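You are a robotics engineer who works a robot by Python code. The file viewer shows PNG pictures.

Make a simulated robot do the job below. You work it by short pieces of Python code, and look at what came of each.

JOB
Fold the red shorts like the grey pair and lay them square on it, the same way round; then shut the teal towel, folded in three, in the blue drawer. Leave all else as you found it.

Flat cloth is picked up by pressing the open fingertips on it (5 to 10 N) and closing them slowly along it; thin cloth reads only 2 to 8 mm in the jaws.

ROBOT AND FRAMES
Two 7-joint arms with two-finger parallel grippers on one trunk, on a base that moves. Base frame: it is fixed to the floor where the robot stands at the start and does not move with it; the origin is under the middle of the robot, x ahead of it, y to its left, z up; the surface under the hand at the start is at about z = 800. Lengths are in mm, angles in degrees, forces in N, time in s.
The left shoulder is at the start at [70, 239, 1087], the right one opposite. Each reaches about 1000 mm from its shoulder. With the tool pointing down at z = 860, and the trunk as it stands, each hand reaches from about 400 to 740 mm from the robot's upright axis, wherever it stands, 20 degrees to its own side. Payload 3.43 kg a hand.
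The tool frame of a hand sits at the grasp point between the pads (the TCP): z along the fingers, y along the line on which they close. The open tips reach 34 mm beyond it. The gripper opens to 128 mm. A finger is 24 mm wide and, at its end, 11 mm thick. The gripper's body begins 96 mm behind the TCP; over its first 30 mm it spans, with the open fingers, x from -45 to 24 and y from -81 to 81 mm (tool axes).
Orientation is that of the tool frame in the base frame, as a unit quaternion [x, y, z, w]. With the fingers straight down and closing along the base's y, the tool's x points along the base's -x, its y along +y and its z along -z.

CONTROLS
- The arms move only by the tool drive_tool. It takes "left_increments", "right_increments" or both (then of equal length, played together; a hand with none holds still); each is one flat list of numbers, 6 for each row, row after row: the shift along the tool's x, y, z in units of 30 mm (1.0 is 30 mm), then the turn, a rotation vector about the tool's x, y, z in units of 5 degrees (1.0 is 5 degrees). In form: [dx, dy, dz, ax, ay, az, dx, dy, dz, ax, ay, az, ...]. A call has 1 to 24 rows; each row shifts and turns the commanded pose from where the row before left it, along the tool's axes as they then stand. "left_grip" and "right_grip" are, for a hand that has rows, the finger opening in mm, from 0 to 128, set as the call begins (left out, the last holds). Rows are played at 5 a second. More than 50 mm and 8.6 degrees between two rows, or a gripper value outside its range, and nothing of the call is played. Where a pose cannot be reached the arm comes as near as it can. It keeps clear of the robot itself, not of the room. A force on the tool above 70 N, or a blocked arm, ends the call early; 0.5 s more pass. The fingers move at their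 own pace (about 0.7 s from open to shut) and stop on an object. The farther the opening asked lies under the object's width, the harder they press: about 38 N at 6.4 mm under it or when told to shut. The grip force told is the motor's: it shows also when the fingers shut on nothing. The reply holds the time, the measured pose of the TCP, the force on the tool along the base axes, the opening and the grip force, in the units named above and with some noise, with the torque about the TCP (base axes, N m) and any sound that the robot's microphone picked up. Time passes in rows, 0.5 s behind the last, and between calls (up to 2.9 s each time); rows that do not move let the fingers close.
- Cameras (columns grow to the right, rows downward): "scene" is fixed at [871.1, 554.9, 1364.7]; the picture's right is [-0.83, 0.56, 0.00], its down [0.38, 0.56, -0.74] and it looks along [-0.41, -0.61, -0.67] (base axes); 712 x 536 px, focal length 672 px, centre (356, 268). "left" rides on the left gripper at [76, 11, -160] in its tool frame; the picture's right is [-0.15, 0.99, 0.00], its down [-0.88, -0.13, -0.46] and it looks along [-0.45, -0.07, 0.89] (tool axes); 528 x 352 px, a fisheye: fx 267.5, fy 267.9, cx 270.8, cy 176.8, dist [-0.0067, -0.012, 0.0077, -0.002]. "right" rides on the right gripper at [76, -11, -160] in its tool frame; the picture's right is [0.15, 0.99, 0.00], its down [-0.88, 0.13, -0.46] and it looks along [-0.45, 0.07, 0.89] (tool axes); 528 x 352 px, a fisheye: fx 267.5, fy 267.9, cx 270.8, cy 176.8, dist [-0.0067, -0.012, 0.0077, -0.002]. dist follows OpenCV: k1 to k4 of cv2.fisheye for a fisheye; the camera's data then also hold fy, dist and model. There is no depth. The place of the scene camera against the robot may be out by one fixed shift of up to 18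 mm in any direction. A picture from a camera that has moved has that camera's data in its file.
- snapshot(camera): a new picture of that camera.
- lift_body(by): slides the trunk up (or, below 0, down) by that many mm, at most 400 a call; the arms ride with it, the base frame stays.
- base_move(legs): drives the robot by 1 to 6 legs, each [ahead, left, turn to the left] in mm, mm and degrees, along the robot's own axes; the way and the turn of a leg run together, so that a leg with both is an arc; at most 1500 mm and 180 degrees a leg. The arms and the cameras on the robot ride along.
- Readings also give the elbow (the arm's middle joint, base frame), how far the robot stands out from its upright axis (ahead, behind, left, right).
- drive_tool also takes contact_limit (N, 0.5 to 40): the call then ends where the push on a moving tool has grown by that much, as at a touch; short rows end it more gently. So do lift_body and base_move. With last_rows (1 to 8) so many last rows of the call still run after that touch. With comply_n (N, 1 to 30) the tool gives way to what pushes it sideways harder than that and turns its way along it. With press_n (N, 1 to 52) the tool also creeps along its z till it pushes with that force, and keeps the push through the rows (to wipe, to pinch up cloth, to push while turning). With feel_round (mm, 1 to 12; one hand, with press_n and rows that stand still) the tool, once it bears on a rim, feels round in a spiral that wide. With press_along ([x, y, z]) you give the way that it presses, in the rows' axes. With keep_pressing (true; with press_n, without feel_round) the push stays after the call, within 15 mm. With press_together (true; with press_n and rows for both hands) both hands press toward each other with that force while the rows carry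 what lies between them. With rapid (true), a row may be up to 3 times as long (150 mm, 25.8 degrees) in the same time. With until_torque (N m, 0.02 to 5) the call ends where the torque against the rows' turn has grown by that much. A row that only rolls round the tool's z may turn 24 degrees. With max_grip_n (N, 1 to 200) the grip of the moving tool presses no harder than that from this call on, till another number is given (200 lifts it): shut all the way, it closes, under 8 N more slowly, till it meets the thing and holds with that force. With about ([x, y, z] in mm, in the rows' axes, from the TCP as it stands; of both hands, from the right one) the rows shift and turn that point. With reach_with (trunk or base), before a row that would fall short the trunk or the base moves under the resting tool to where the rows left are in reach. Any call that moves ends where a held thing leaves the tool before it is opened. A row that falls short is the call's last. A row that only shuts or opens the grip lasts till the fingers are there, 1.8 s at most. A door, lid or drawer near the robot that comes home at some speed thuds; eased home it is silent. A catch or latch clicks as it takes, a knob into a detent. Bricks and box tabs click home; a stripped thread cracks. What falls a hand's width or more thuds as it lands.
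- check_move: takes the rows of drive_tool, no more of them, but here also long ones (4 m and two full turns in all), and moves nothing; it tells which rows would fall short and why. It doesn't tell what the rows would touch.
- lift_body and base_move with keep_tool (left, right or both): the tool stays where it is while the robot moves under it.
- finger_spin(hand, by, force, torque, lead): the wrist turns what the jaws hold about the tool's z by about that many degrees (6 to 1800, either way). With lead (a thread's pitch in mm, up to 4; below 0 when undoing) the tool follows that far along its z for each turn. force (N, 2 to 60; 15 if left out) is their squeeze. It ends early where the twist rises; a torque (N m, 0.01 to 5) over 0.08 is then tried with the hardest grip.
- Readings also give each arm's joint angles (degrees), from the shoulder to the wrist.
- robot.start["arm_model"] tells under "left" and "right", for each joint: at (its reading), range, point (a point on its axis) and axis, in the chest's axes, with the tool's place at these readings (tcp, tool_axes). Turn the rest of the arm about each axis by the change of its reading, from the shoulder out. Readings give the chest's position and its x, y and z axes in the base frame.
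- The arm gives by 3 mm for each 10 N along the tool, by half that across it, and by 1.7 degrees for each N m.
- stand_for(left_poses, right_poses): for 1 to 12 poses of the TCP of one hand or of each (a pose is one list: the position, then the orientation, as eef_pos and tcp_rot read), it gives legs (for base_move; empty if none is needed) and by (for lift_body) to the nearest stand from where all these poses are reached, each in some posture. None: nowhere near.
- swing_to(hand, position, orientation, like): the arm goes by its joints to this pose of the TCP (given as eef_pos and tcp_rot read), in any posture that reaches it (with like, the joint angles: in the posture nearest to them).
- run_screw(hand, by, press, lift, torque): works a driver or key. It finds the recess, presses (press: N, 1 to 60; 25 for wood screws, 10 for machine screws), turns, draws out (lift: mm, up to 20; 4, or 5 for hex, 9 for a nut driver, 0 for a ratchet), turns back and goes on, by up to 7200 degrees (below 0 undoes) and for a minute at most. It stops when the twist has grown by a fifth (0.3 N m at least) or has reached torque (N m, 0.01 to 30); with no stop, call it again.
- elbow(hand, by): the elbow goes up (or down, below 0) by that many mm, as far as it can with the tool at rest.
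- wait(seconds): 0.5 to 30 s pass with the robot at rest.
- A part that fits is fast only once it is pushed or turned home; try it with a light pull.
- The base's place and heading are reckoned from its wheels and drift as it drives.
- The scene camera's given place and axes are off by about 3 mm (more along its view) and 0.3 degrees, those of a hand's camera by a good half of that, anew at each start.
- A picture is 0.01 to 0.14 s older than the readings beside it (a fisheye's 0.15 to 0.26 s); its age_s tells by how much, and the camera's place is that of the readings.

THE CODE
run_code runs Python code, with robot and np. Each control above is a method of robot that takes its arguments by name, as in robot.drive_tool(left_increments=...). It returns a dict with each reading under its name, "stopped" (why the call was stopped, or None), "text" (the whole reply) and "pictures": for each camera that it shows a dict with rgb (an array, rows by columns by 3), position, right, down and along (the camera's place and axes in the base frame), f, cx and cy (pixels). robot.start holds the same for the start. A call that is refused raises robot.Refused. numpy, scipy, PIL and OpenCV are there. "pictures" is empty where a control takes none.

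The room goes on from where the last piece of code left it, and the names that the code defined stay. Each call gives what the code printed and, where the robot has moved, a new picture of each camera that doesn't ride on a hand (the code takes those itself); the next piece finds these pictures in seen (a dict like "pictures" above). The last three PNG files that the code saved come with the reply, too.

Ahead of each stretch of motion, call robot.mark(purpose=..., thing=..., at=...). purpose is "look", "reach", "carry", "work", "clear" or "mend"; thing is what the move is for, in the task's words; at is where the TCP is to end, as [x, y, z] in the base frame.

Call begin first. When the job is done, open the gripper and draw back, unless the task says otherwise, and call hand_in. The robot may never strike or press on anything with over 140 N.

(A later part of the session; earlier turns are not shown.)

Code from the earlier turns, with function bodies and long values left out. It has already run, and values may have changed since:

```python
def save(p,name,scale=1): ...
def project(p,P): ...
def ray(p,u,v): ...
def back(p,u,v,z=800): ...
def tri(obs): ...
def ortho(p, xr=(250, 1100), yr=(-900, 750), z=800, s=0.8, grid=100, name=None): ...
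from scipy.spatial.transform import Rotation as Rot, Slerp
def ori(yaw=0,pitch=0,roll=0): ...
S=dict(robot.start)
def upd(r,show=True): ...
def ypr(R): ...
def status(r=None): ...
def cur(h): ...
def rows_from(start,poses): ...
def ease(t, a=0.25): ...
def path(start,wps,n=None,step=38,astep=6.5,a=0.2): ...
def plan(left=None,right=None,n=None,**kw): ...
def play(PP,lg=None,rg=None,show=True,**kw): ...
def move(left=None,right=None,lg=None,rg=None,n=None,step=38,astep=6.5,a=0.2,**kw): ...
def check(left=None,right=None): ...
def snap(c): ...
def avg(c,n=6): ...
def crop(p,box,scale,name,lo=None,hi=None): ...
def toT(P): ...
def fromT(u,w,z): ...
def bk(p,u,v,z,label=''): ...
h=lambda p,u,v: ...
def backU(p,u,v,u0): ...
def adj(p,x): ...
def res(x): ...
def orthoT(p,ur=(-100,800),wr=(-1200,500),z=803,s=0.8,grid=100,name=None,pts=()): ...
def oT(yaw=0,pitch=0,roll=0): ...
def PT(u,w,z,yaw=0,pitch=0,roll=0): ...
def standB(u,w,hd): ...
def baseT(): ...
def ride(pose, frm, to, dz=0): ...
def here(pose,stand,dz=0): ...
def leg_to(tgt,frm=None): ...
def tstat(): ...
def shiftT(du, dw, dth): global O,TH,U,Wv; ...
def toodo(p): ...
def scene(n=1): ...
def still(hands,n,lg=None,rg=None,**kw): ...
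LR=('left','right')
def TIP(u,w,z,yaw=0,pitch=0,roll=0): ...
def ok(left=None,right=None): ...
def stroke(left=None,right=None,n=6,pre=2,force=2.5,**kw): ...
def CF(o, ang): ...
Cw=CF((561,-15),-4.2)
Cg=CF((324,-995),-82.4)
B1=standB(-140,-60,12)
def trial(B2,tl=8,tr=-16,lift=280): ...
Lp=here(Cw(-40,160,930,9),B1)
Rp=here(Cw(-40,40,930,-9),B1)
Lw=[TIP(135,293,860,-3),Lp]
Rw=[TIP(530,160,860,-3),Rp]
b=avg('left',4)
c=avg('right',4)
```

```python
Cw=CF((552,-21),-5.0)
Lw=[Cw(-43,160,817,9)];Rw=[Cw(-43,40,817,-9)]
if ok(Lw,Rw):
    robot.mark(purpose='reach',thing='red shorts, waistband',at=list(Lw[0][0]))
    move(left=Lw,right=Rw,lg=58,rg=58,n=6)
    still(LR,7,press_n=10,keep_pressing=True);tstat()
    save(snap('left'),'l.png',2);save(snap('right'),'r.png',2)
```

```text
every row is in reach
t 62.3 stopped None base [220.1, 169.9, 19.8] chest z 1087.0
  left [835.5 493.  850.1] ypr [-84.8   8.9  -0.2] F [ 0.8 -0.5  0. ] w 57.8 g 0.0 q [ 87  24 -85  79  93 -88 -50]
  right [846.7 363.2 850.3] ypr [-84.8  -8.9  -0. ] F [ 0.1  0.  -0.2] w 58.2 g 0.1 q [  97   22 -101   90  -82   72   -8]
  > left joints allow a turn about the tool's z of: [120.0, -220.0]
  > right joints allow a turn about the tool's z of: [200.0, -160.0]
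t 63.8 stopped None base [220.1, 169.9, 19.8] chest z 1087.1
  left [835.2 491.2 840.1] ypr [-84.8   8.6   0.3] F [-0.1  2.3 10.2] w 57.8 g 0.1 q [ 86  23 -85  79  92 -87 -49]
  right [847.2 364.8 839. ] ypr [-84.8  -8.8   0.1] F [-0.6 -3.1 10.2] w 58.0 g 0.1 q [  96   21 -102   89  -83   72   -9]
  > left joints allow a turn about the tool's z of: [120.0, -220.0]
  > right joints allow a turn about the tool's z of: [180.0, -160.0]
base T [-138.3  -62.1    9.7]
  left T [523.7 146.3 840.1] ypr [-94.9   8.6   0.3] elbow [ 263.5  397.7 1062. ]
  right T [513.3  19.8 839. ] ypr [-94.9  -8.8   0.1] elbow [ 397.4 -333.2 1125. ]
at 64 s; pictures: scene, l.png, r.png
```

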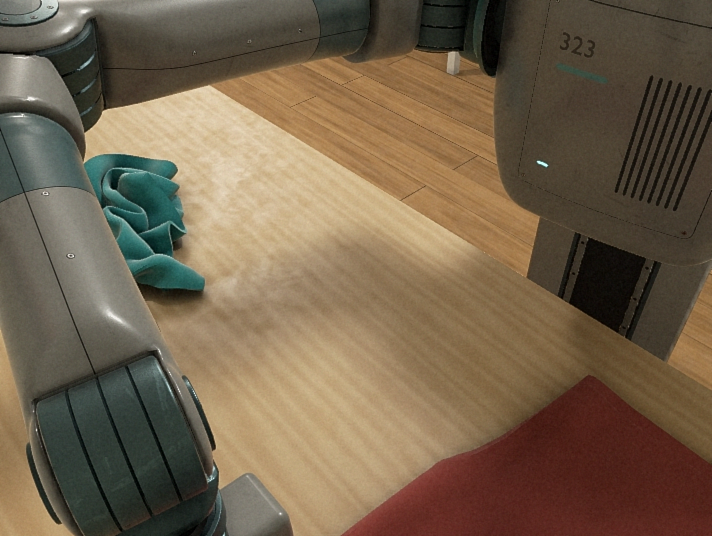

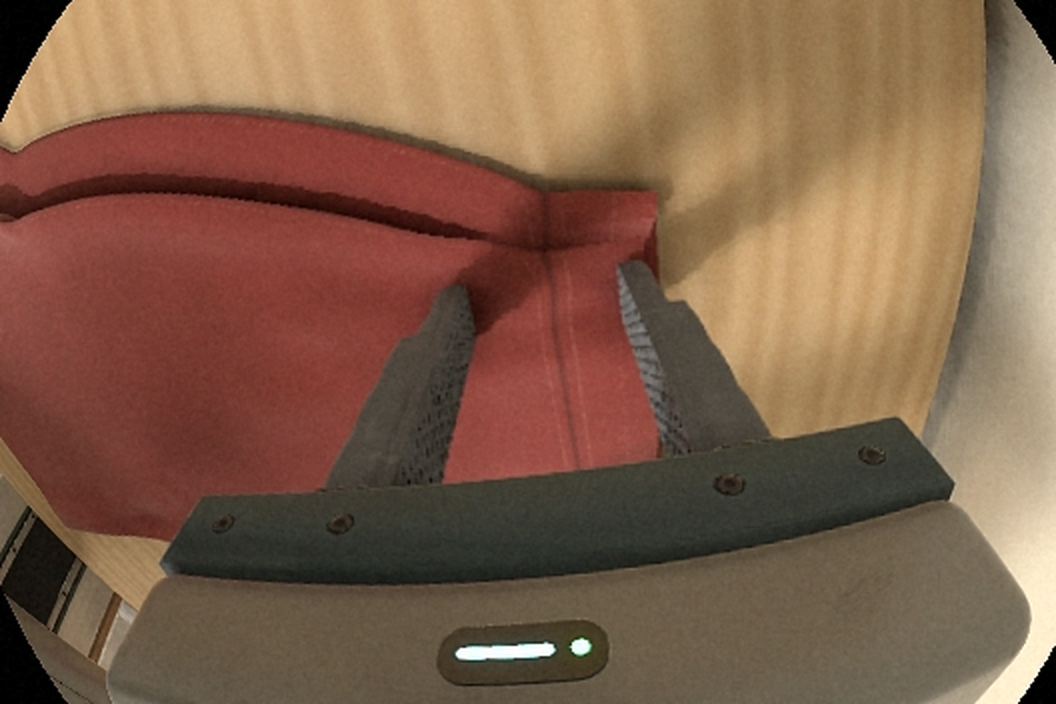

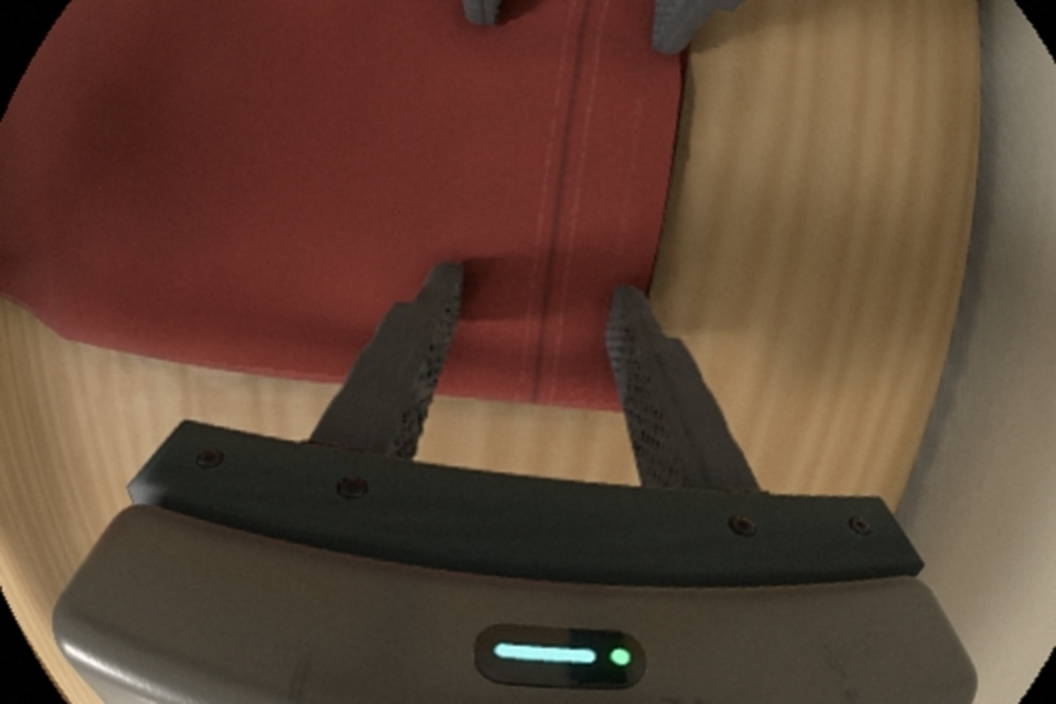

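```python
print(S['left_wrist_torque'],S['right_wrist_torque'])
robot.mark(purpose='work',thing='red shorts: pinch the waistband',at=list(cur('left')[0]))
still(LR,7,lg=0,rg=0,press_n=10,max_grip_n=38);tstat()
save(snap('left'),'l.png',2);save(snap('right'),'r.png',2)
```

```text
[0.28, -0.06, 0.04] [-0.1, 0.04, 0.01]
t 70.2 stopped None base [220.1, 169.9, 19.8] chest z 1087.0
  left [835.6 490.  840.8] ypr [-84.8   9.    0.4] F [ 2.5 -0.9  9.9] w 8.2 g 15.9 q [ 86  23 -84  79  92 -87 -49]
  right [846.4 366.2 839.6] ypr [-85.   -9.3   0.1] F [0.  0.2 9.8] w 13.9 g 37.7 q [  96   21 -102   89  -83   72   -8]
  > left joints allow a turn about the tool's z of: [120.0, -220.0]
  > right joints allow a turn about the tool's z of: [180.0, -160.0]
base T [-138.3  -62.1    9.7]
  left T [523.8 145.1 840.8] ypr [-94.9   9.    0.4] elbow [ 263.5  397.7 1061. ]
  right T [512.8  21.3 839.6] ypr [-95.1  -9.3   0.1] elbow [ 397.4 -333.2 1125. ]
at 70 s; pictures: scene, l.png, r.png
```

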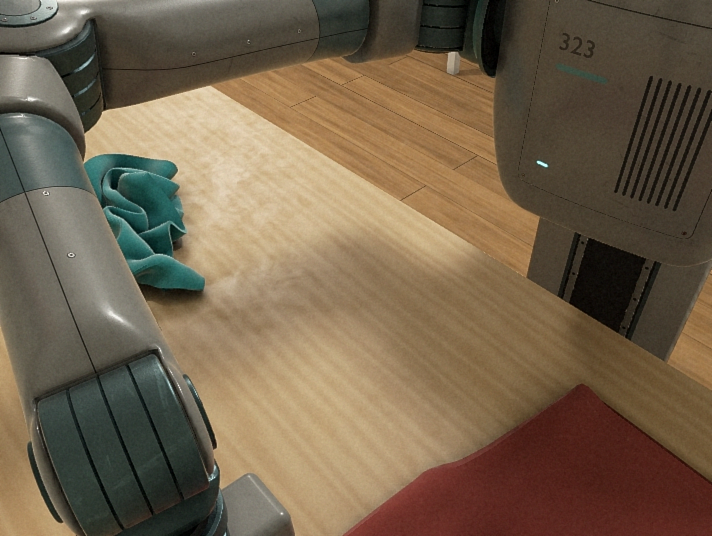

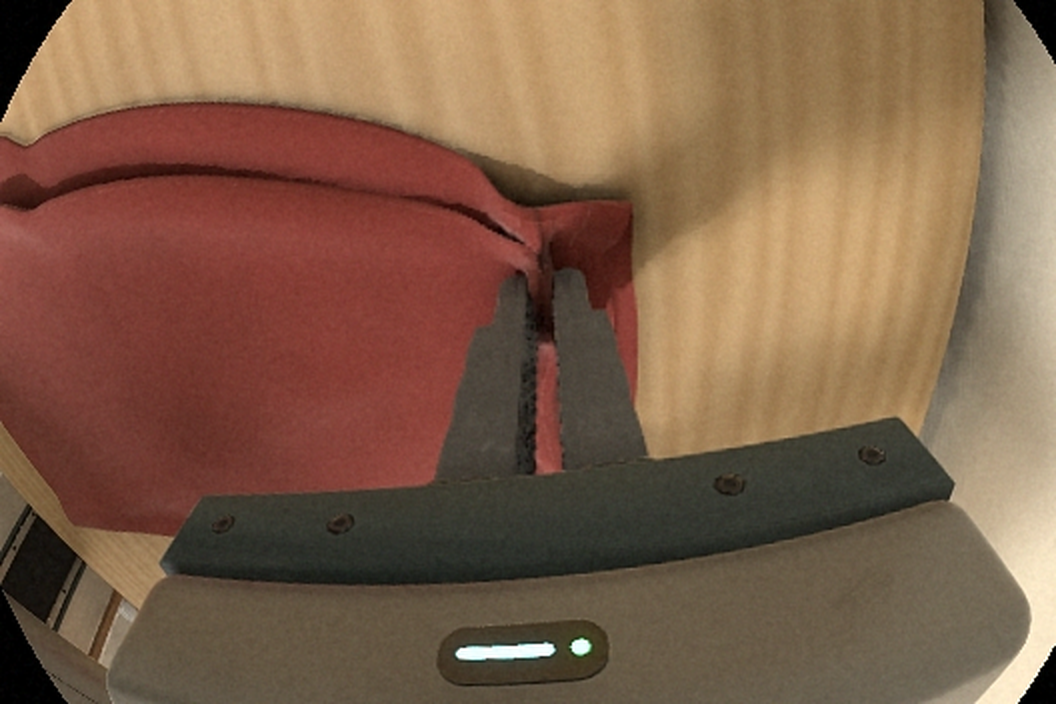

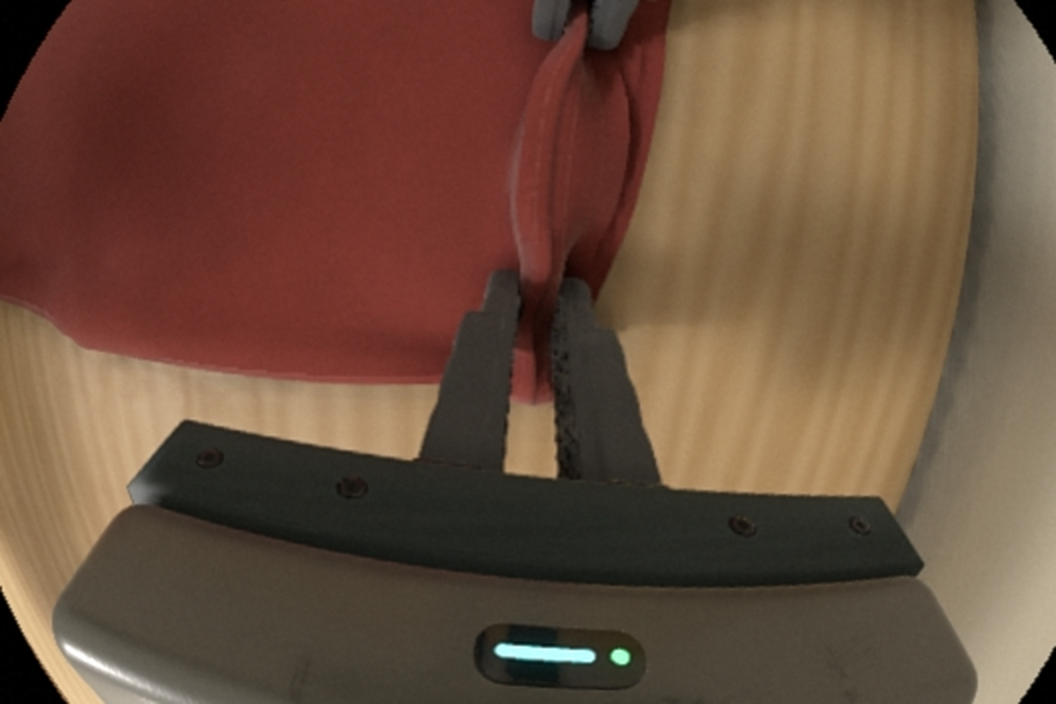

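```python
b=avg('left',4);crop(b,(200,60,340,200),6,'x.png',10,180)
robot.mark(purpose='carry',thing='red shorts',at=list(Cw(-70,160,900,9)[0]))
move(left=[Cw(-46,158,840,9),Cw(-70,158,900,9)],right=[Cw(-46,40,840,-9),Cw(-70,40,900,-9)],step=22,lg=0,rg=0,max_grip_n=200);tstat()
save(snap('left'),'l.png',2);save(snap('right'),'r.png',2)
```

```text
t 72.0 stopped None base [220.1, 169.9, 19.8] chest z 1095.1
  left [809.  488.6 927.2] ypr [-84.7   9.2  -0.8] F [ 0.2 -3.7 -1.3] w 6.9 g 11.3 q [ 91  26 -81  85  97 -94 -45]
  right [820.  360.3 928.4] ypr [-85.   -9.3  -0.1] F [-0.2  2.3 -1.3] w 13.2 g 35.1 q [102  23 -98  94 -78  77  -5]
  > left joints allow a turn about the tool's z of: [120.0, -220.0]
  > right joints allow a turn about the tool's z of: [200.0, -160.0]
base T [-138.3  -62.1    9.7]
  left T [497.4 148.4 927.2] ypr [-94.8   9.2  -0.8] elbow [ 255.1  413.4 1107. ]
  right T [485.7  20.1 928.4] ypr [-95.1  -9.3  -0.1] elbow [ 389.2 -344.9 1180. ]
at 72 s; pictures: scene, x.png, l.png, r.png
```

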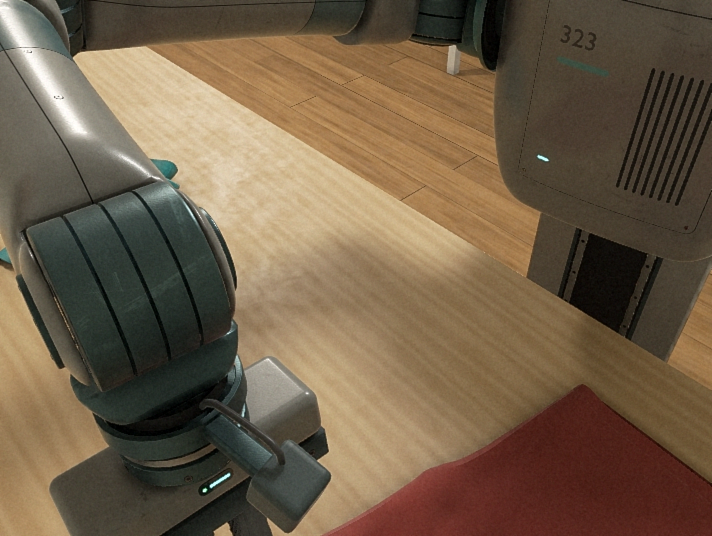

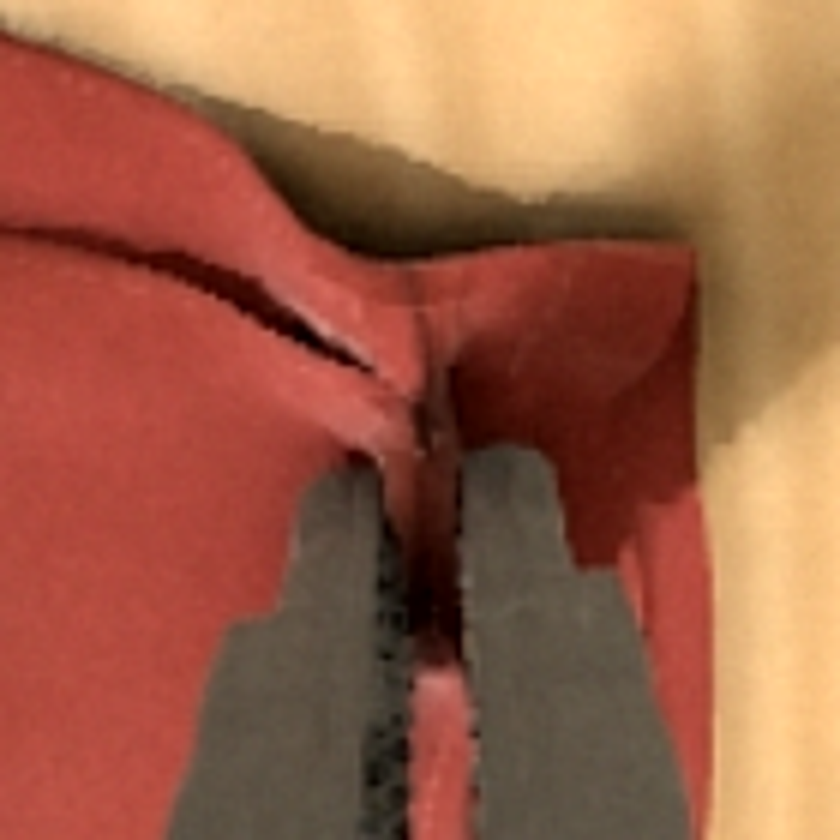

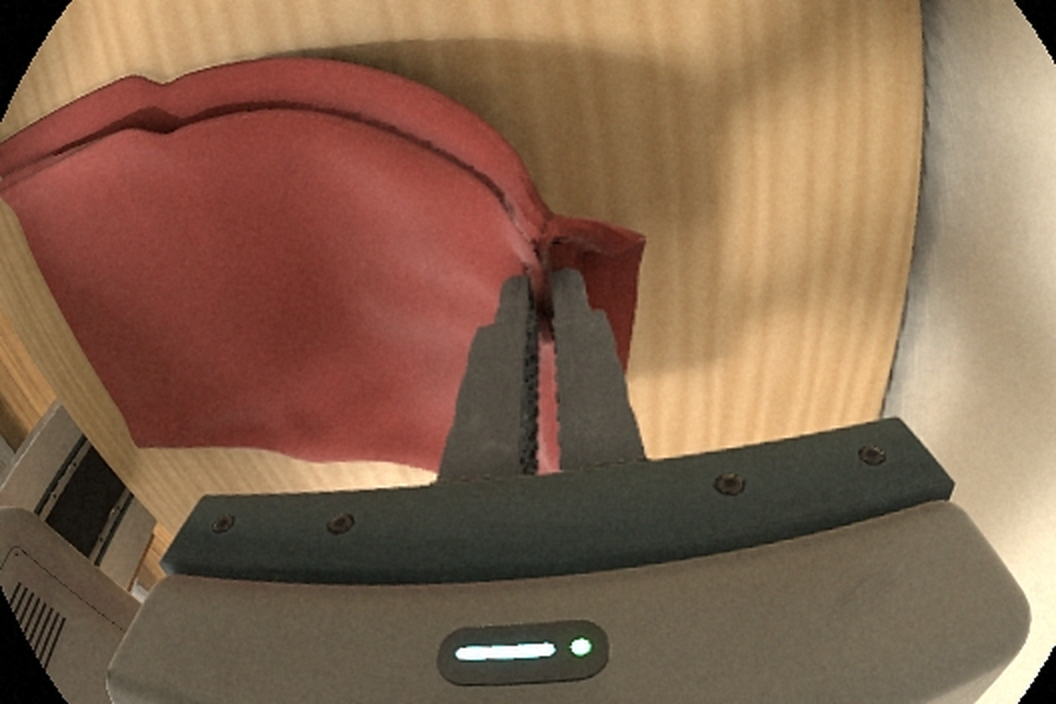

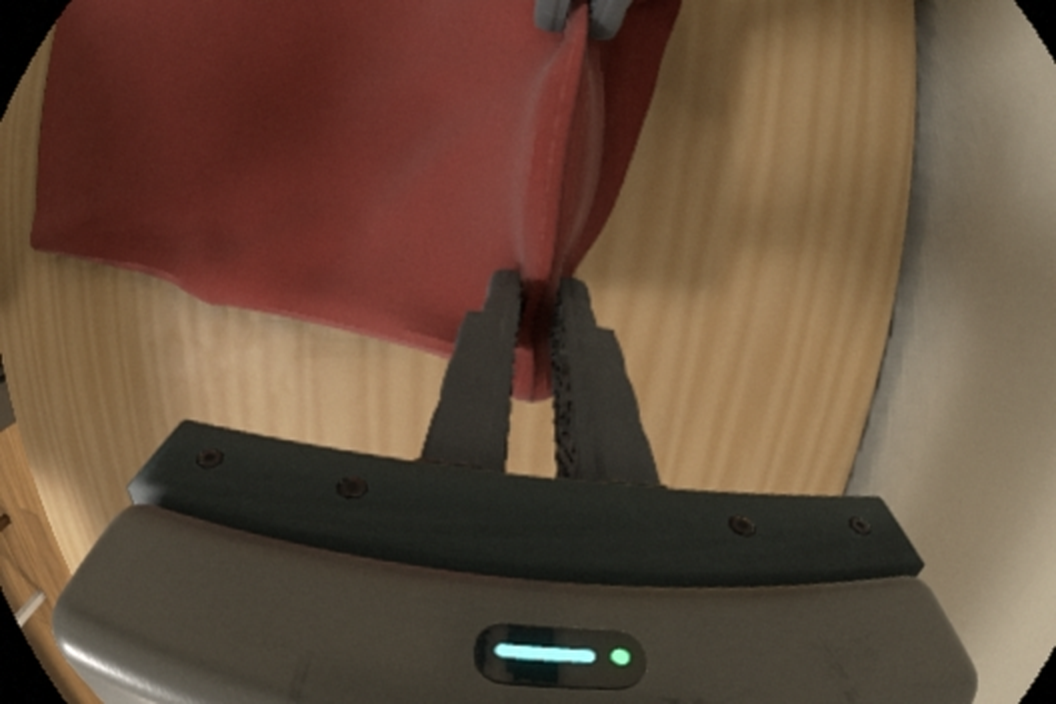

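```python
robot.mark(purpose='carry',thing='red shorts',at=list(Cw(-130,154,1330,9)[0]))
move(left=[Cw(-130,153.5,1035,9)],right=[Cw(-130,40,1035,-9)],step=30)
r=upd(robot.lift_body(by=295));tstat()
save(snap('left'),'l.png',2);save(snap('right'),'r.png',2)
```

```text
t 74.8 stopped None base [220.1, 169.9, 19.8] chest z 1086.7
  left [ 746.4  478.  1068.8] ypr [-85.2   9.    0.4] F [-0.1 -1.  -1.7] w 6.9 g 11.4 q [ 104   29  -77   92  109 -102  -37]
  right [ 758.8  354.5 1068.4] ypr [-85.   -8.4   0. ] F [ 0.2  0.3 -1.1] w 13.0 g 35.0 q [115  22 -91  96 -66  87   1]
  > left joints allow a turn about the tool's z of: [130.0, -240.0]
  > right joints allow a turn about the tool's z of: [210.0, -170.0]
t 78.8 stopped None base [220.1, 169.9, 19.8] chest z 1383.1
  left [ 746.7  478.1 1362.5] ypr [-85.2   9.    0.4] F [ 0.3 -0.9 -2.6] w 6.9 g 11.0 q [ 104   29  -77   92  108 -102  -37]
  right [ 759.6  354.3 1361.5] ypr [-85.   -8.4   0. ] F [ 0.1  0.1 -1.3] w 13.0 g 34.8 q [115  22 -91  97 -67  87   1]
base T [-138.3  -62.1    9.7]
  left T [ 434.2  149.  1362.5] ypr [-95.3   9.    0.4] elbow [ 228.8  431.3 1483. ]
  right T [ 425.2   24.8 1361.5] ypr [-95.1  -8.4   0. ] elbow [ 362.3 -342.1 1554. ]
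at 79 s; pictures: scene, l.png, r.png
```

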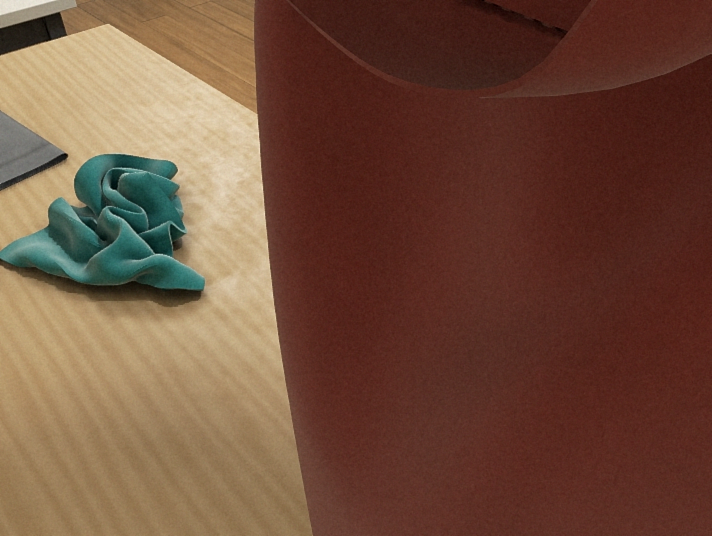

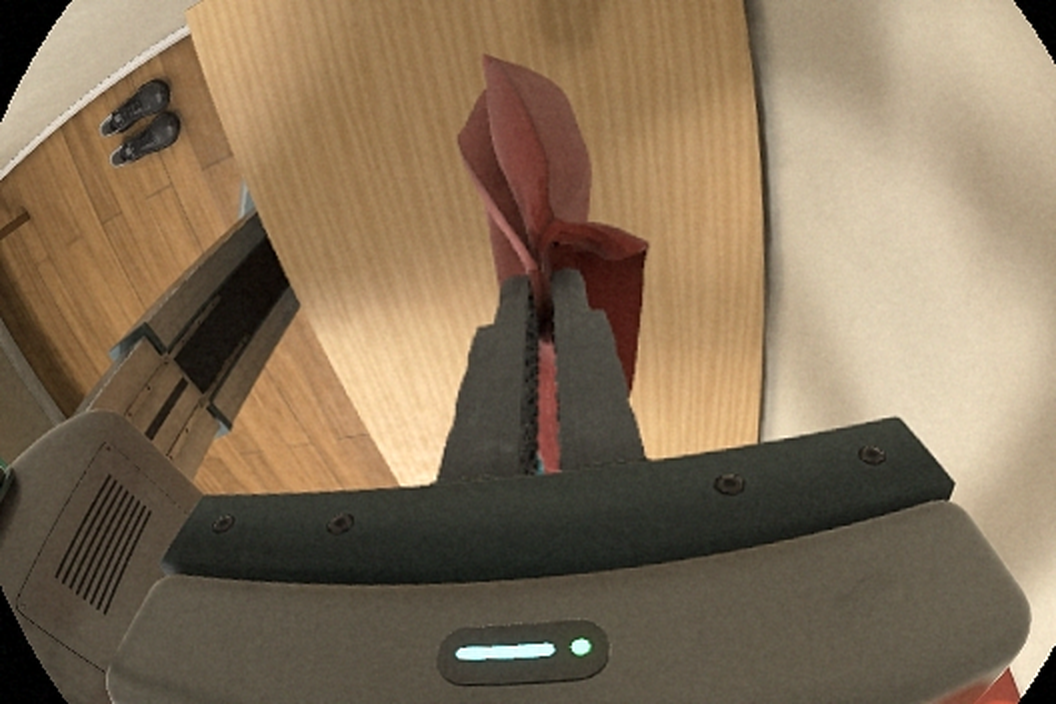

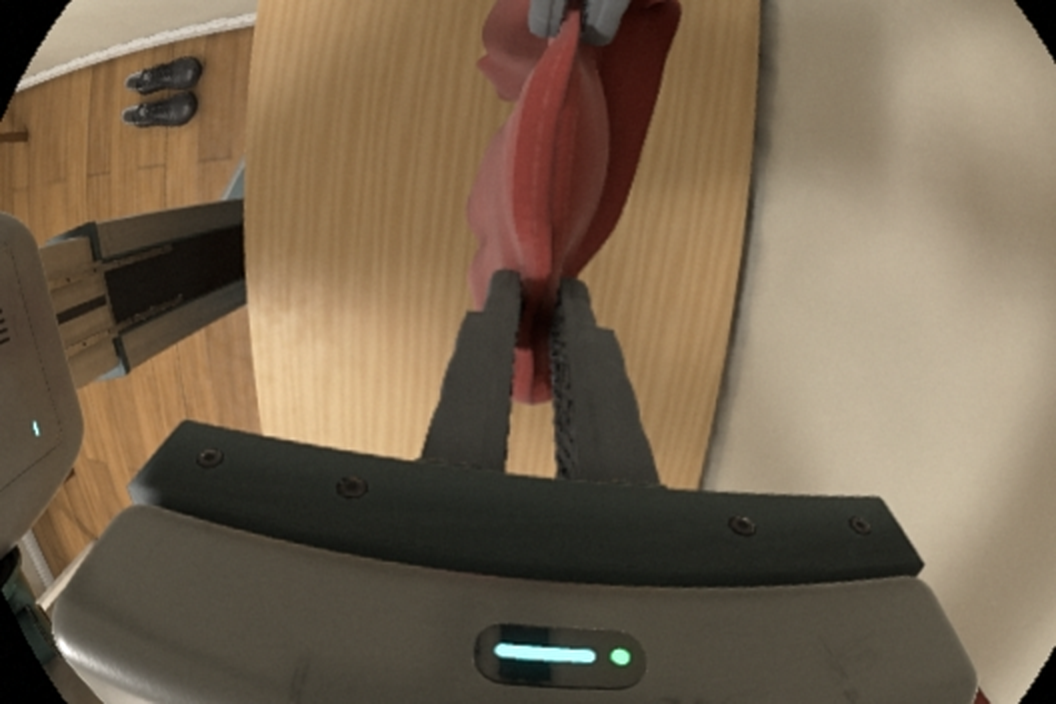

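```python
shiftT(0,-4,-0.8)
B2=standB(-150,-700,-28)
BL,BR=153.5,40
Lw=[here(Cg(-260,BL,1328,9),B2)];Rw=[here(Cg(-260,BR,1328,-9),B2)]
print(toT(Lw[0][0]),toT(Rw[0][0]))
# carry both hands as one rigid pair
def pair(C0,C1,n,a=0.25):
    pass
def rigid_path(Lt,Rt,n,a=0.25):
    (pl0,Rl0),(pr0,Rr0)=cur('left'),cur('right')
    m0=(pl0+pr0)/2;m1=(Lt[0]+Rt[0])/2
    d0=pl0-pr0;d1=Lt[0]-Rt[0]
    a0=np.arctan2(d0[1],d0[0]);da=(np.arctan2(d1[1],d1[0])-a0+np.pi)%(2*np.pi)-np.pi
    l0,l1=np.hypot(*d0[:2]),np.hypot(*d1[:2]);out={'left':[],'right':[]}
    sl=Slerp([0,1],Rot.concatenate([Rl0,Lt[1]]));sr=Slerp([0,1],Rot.concatenate([Rr0,Rt[1]]))
    for s in np.clip(ease(np.arange(1,n+1)/n,a),0,1):
        m=m0+(m1-m0)*s;l=l0+(l1-l0)*s;an=a0+da*s;d=np.array([l*np.cos(an),l*np.sin(an),d0[2]+(d1[2]-d0[2])*s])
        out['left'].append((m+d/2,sl(s)));out['right'].append((m-d/2,sr(s)))
    return out
PP=rigid_path(Lw[0],Rw[0],12)
if ok(PP['left'],PP['right']):
    robot.mark(purpose='carry',thing='red shorts to the grey pair',at=list(Cg(-260,BL,1328,9)[0]))
    play(PP);tstat()
    r=upd(robot.base_move(legs=[leg_to(B2)]));tstat()
    save(snap('left'),'l.png',2);save(snap('right'),'r.png',2)
```

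```text
[ 339.9  298.9 1361.6] [ 253.9  209.4 1361.6]
every row is in reach
t 85.9 stopped None base [220.1, 169.9, 19.8] chest z 1382.1
  left [ 633.5  600.5 1363.1] ypr [-124.6    9.1   -0.1] F [-0.2 -1.2 -2.1] w 6.7 g 11.5 q [ 112   47  -88  102  118 -104  -85]
  right [ 562.   498.4 1362.8] ypr [-124.4   -9.2    0. ] F [ 0.4  0.3 -1.6] w 8.2 g 27.1 q [126  -4 -93  97 -63  77  64]
  > left joints allow a turn about the tool's z of: [90.0, -280.0]
  > right joints allow a turn about the tool's z of: [140.0, -240.0]
base T [-137.4  -60.    10.5]
  left T [ 340.1  298.1 1363.1] ypr [-133.9    9.1   -0.1] elbow [ 115.8  533.9 1503. ]
  right T [ 253.1  208.9 1362.8] ypr [-133.7   -9.2    0. ] elbow [ 300.9 -148.9 1632. ]
t 90.4 stopped None base [315.1, -473.4, -19.2] chest z 1382.1
  left [ 907.  -405.  1363.2] ypr [-163.8    8.8   -0.1] F [-0.9 -0.4 -2.3] w 6.7 g 10.2 q [ 112   47  -88  102  118 -104  -85]
  right [ 787.3 -438.2 1362.9] ypr [-163.6   -9.1    0. ] F [-0.2 -0.1 -1.3] w 8.0 g 25.5 q [126  -5 -93  97 -63  77  63]
base T [-147.6 -710.2  -28.5]
  left T [ 447.5 -738.4 1363.2] ypr [-173.1    8.8   -0.1] elbow [ 422.4 -415.1 1503. ]
  right T [ 324.  -751.8 1362.9] ypr [-172.9   -9.1    0. ] elbow [  134.4 -1060.   1632. ]
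at 91 s; pictures: scene, l.png, r.png
```

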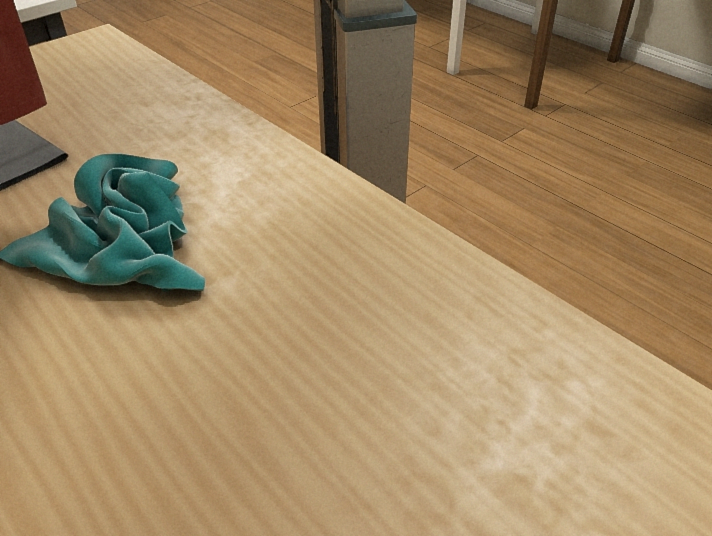

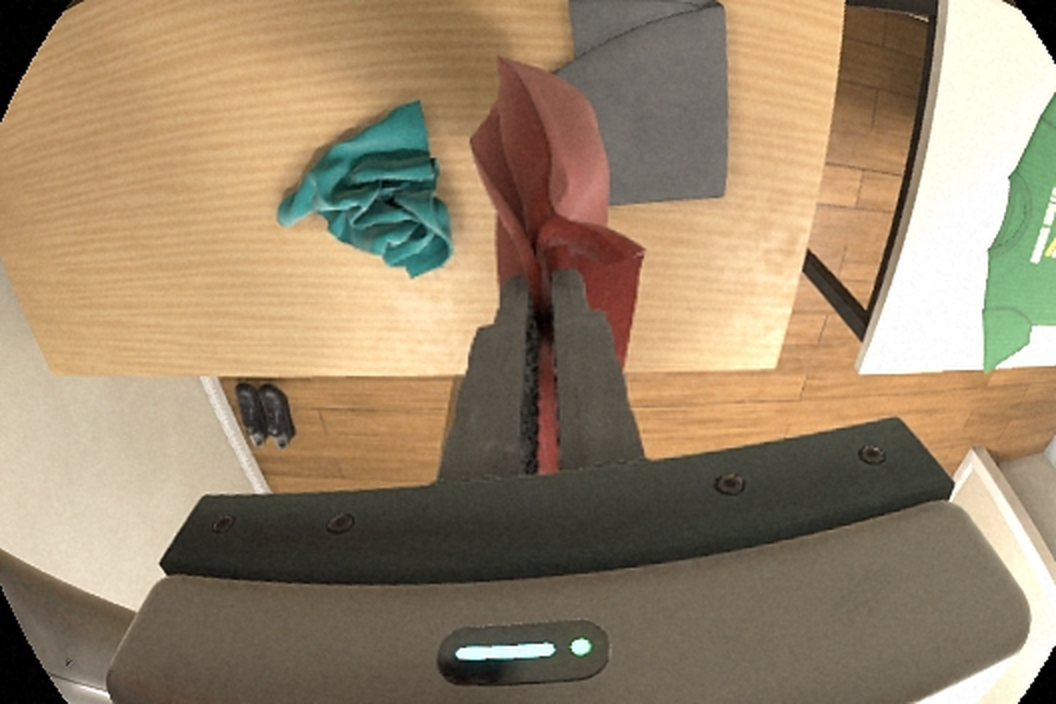

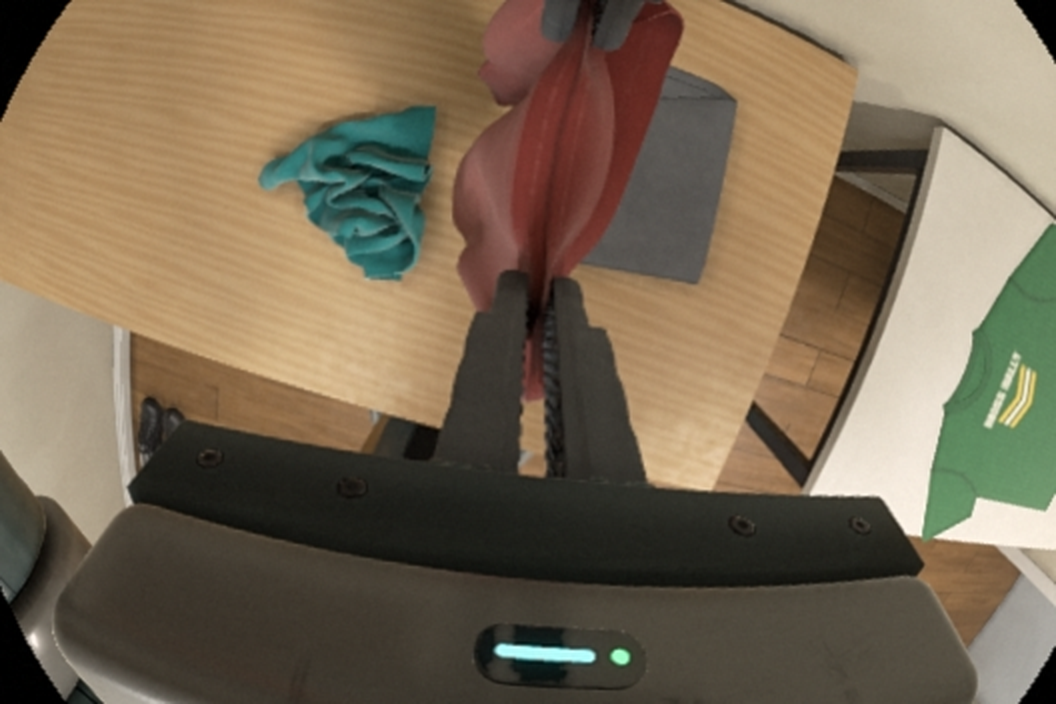

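```python
a=scene(2);b=avg('left',3);c=avg('right',3)
G=[(290,-731),(479,-714),(486,-750),(510,-779),(581,-772),(597,-783),(596,-971),(324,-995),(290,-731)]
TB=[(0,-1152),(0,447),(738,447),(738,-1152),(0,-1152)]
orthoT(b,(-50,780),(-1200,-300),z=812,s=1.3,grid=100,name='b.png',pts=[G]);orthoT(c,(-50,780),(-1200,-300),z=812,s=1.3,grid=100,name='c.png',pts=[G])
crop(a,(0,0,140,200),5,'a.png')
```

```text
at 94 s; pictures: b.png, c.png, a.png
```

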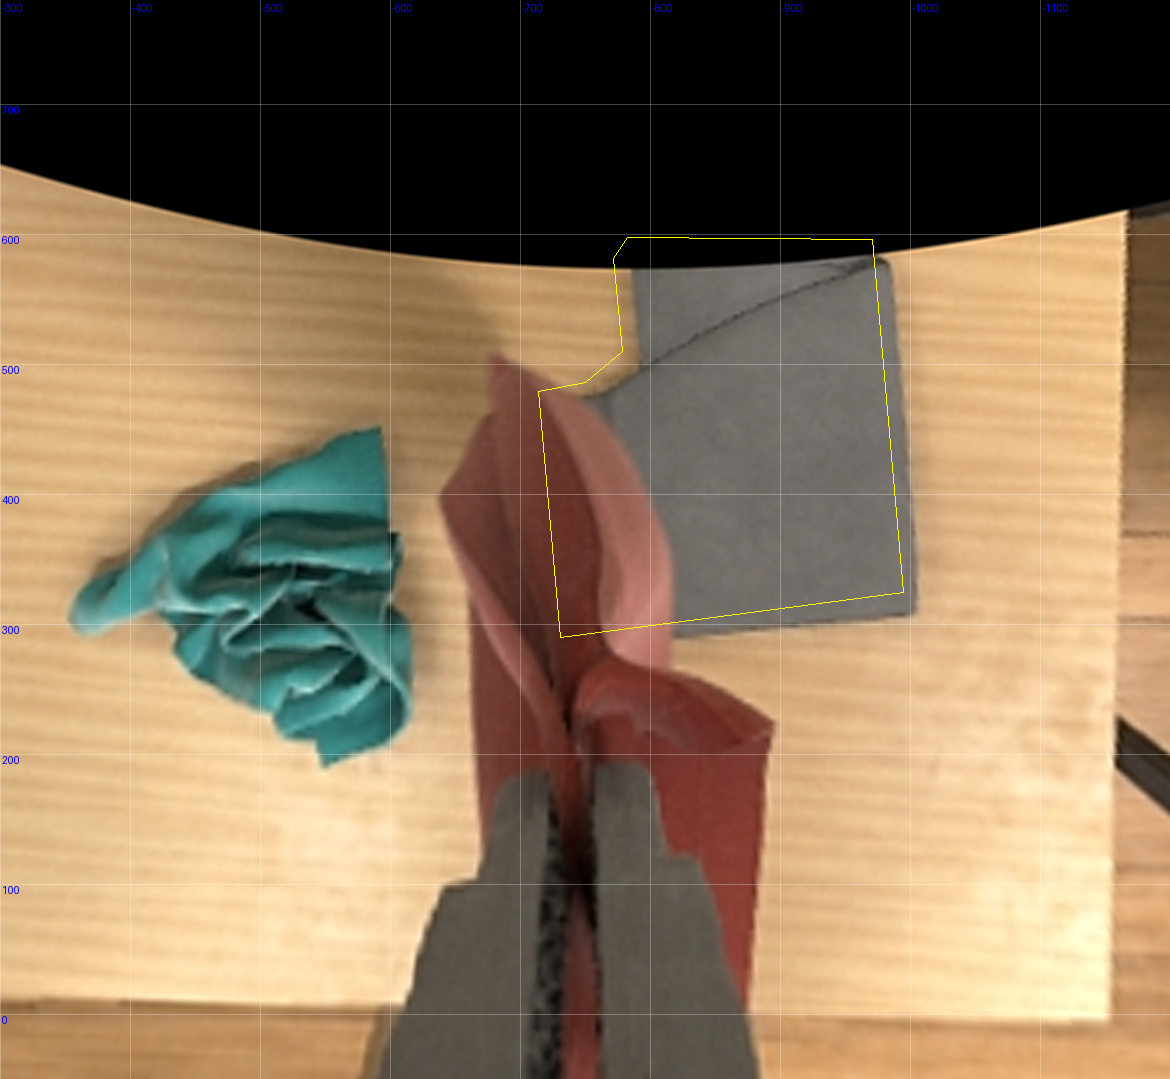

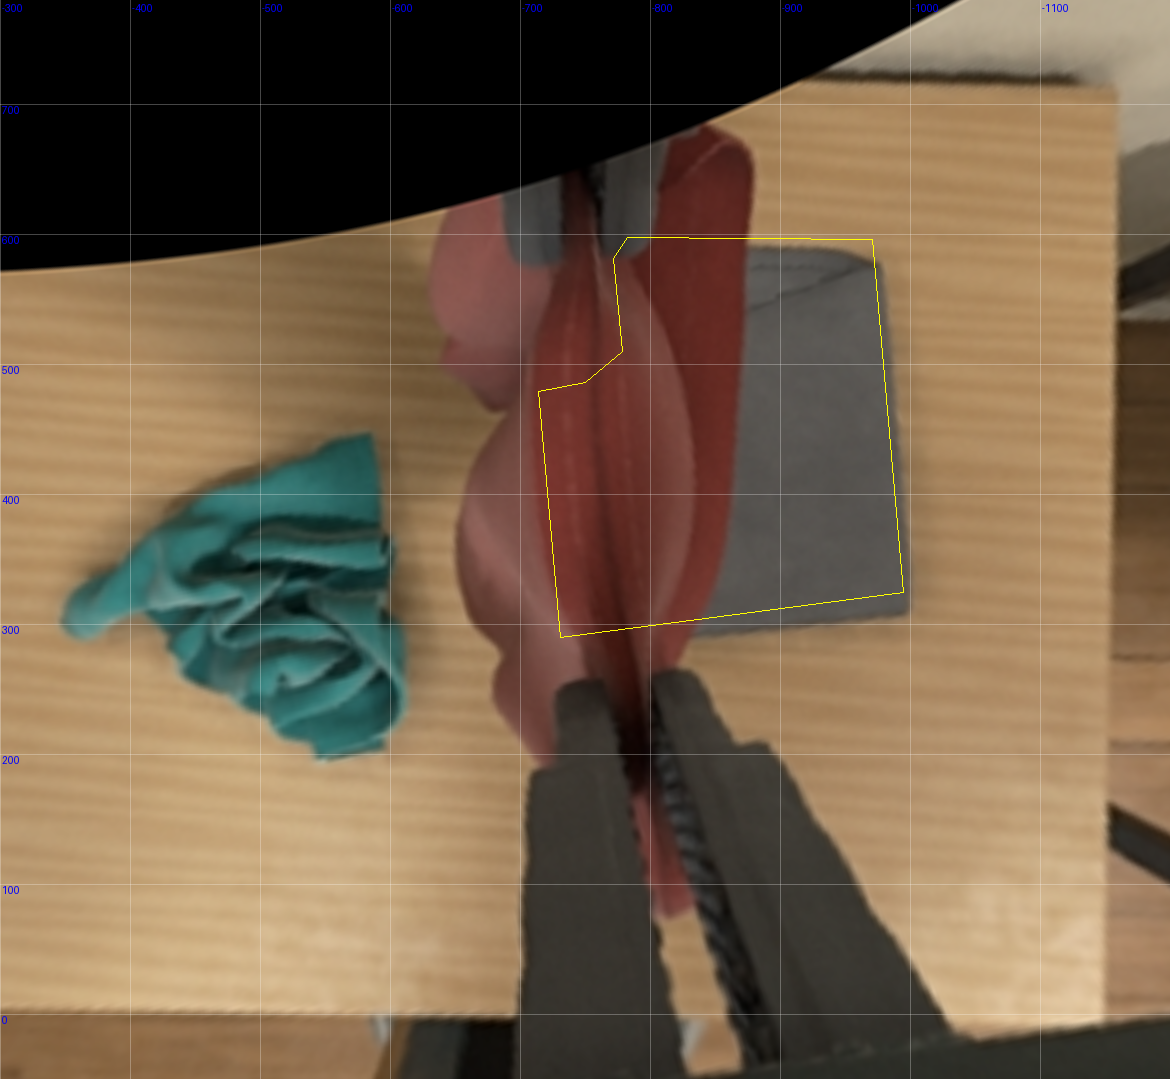

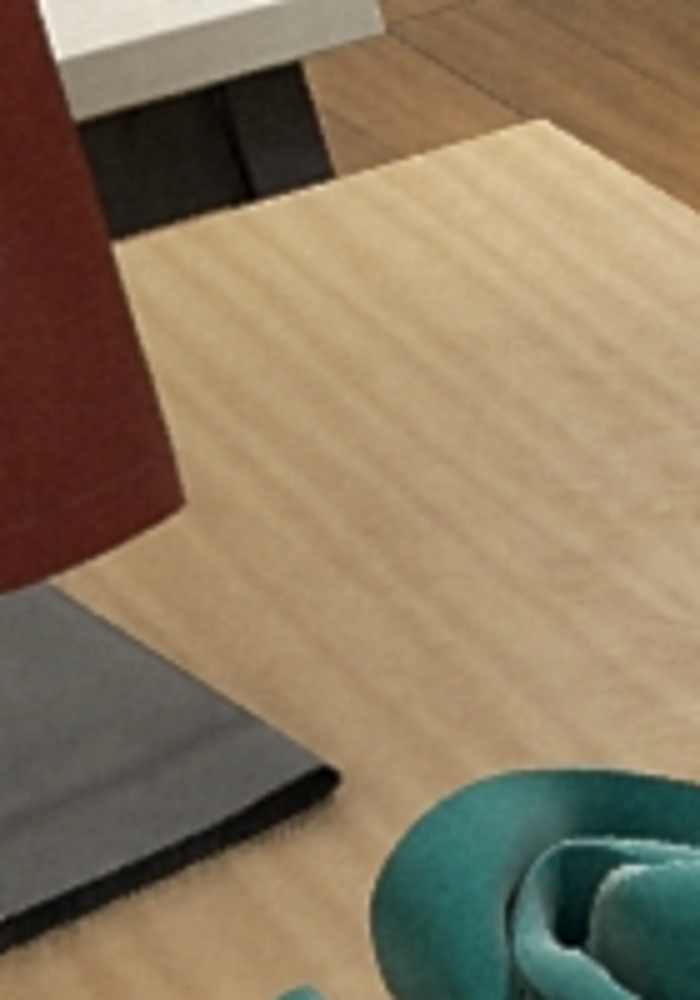

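```python
shiftT(5,0,-1.2)
a=scene(1)
def toC(P,o=(324,-995),ang=-82.4):
    t=toT(P);c,s=np.cos(np.radians(ang)),np.sin(np.radians(ang));d=t[:2]-o
    return np.array([d[0]*c+d[1]*s,-d[0]*s+d[1]*c,t[2]])
def tip(h_): p,R=cur(h_); return p+R.apply([0,0,34])
print('tips',toC(tip('left')),toC(tip('right')))
d=ray(a,36.5,100)
for t in np.arange(1000,1130,20): print(toC(a['position']+t*d))
print('grey corner',[toC(back(a,67.5,155,z)) for z in(805,810,815)])
for z in(900,930,960): print('outer hem corner',toC(back(b,250,28,z)),toC(back(b,235.5,70,z)),toC(back(c,251,52,z)),toC(back(c,240,35,z)))
crop(b,(210,10,340,160),6,'x.png',20,220);crop(c,(210,0,360,170),6,'y.png',10,190)
```

```text
tips [-246.   162.7 1329.6] [-246.5   49.1 1329.3]
[-324.4   39.9  930.2]
[-307.7   32.9  921.6]
[-291.1   26.   912.9]
[-274.4   19.1  904.3]
[-257.8   12.2  895.6]
[-241.1    5.2  887. ]
[-224.5   -1.7  878.3]
grey corner [array([-272.6,    2.1,  805. ]), array([-280.5,    5.5,  810. ]), array([-288.4,    8.9,  815. ])]
outer hem corner [-272.3  230.2  900. ] [-320.8  138.5  900. ] [-303.1  184.7  900. ] [-335.2  222.9  900. ]
outer hem corner [-270.4  232.   930. ] [-316.5  144.8  930. ] [-300.9  180.4  930. ] [-331.5  216.7  930. ]
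outer hem corner [-268.6  233.8  960. ] [-312.3  151.1  960. ] [-298.8  176.1  960. ] [-327.8  210.6  960. ]
at 97 s; pictures: x.png, y.png
```

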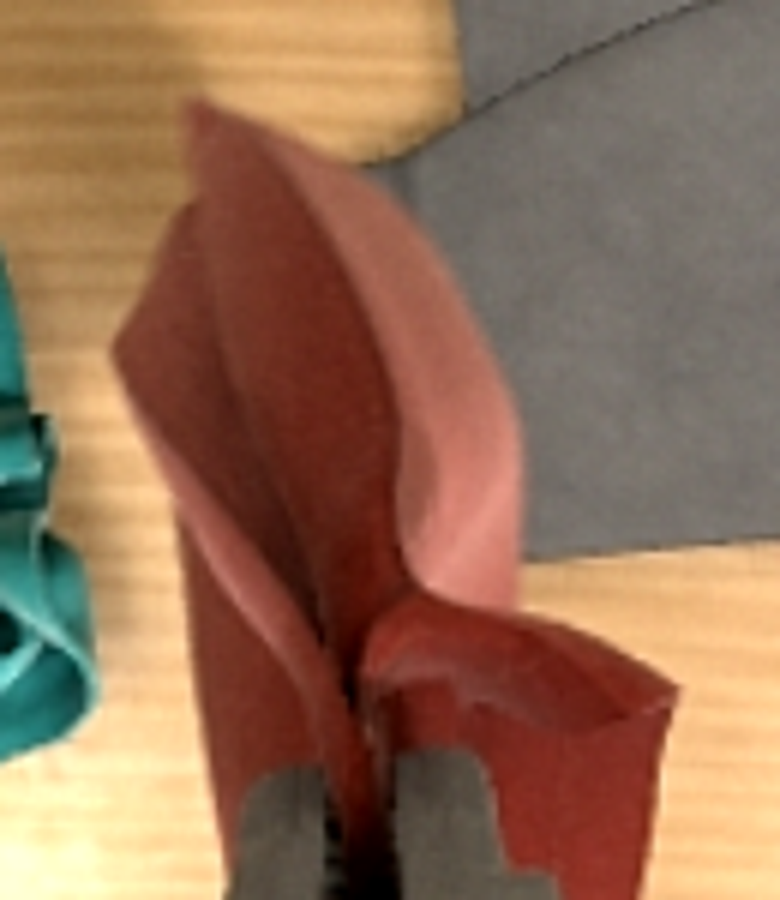

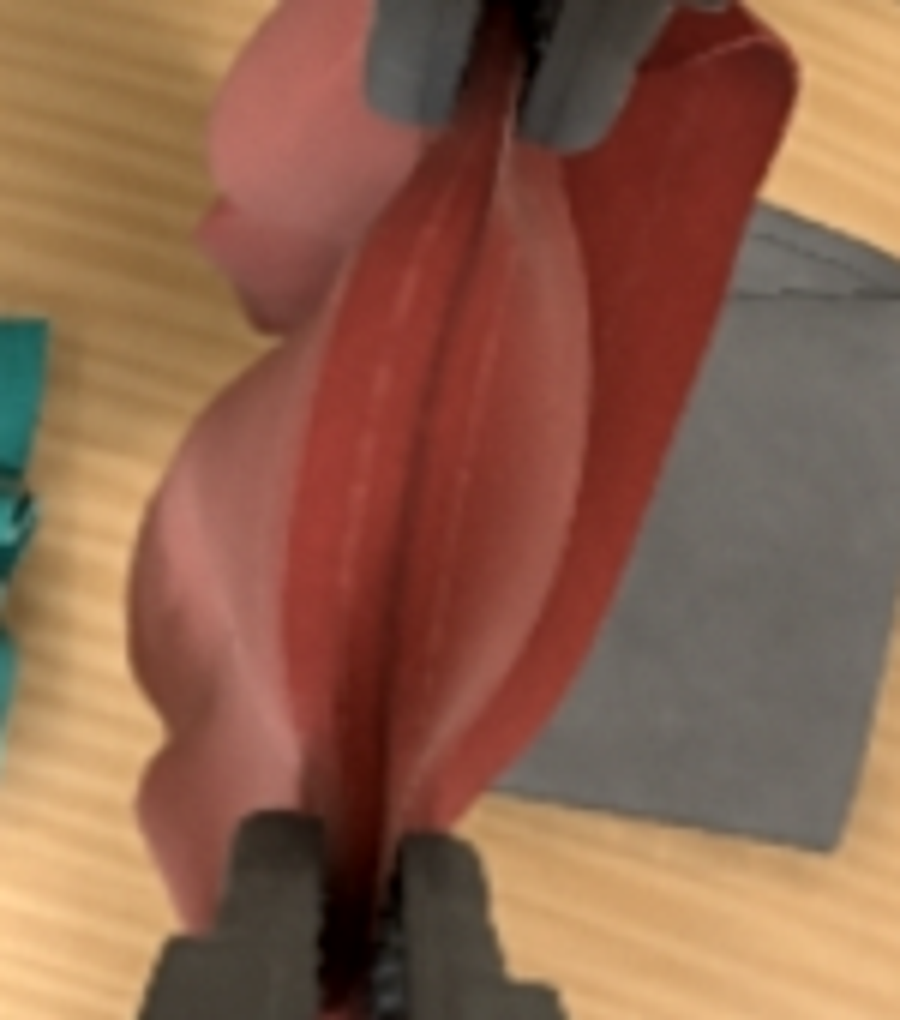

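```python
Cg=CF((324,-995),-82.4)
BL,BR=146.5,33
def both(wps,C=None):
    C=C or Cg
    return [C(a,BL+db,z,9,sw) for a,db,z,sw in wps],[C(a,BR+db,z,-9,sw) for a,db,z,sw in wps]
Lw,Rw=both([(-280,3,1262,0),(-235,3,1200,0),(-130,2,1100,3),(-20,0,1020,8),(65,0,985,12)])
L2,R2=both([(135,0,975,15),(20,0,1040,15),(-100,0,960,22),(-198,0,850,28)])
if ok(Lw+L2,Rw+R2):
    robot.mark(purpose='carry',thing='red shorts: lay the legs on the grey pair',at=list(Lw[-1][0]))
    move(left=Lw,right=Rw,step=28);tstat()
    save(snap('left'),'l.png',2);save(snap('right'),'r.png',2)
```

```text
every row is in reach
t 106.6 stopped None base [315.1, -473.3, -19.2] chest z 1381.5
  left [ 973.8 -703.  1017.9] ypr [-166.     8.7   12. ] F [-0.8 -0.6 -1.9] w 6.7 g 10.6 q [ 81  15 -95  71  92 -68 -91]
  right [ 854.3 -735.7 1017.4] ypr [-162.2   -8.8   12.2] F [-0.1 -0.1 -0.9] w 7.8 g 25.1 q [ 100   16 -125  107 -106   61   61]
  > left joints allow a turn about the tool's z of: [80.0, -260.0]
  > right joints allow a turn about the tool's z of: [120.0, -230.0]
base T [-137.7 -713.2  -27.3]
  left T [  482.  -1033.4  1017.9] ypr [-174.1    8.7   12. ] elbow [ 441.6 -651.9 1310. ]
  right T [  359.1 -1048.9  1017.4] ypr [-170.3   -8.8   12.2] elbow [  144.1 -1230.7  1436. ]
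at 107 s; pictures: scene, l.png, r.png
```

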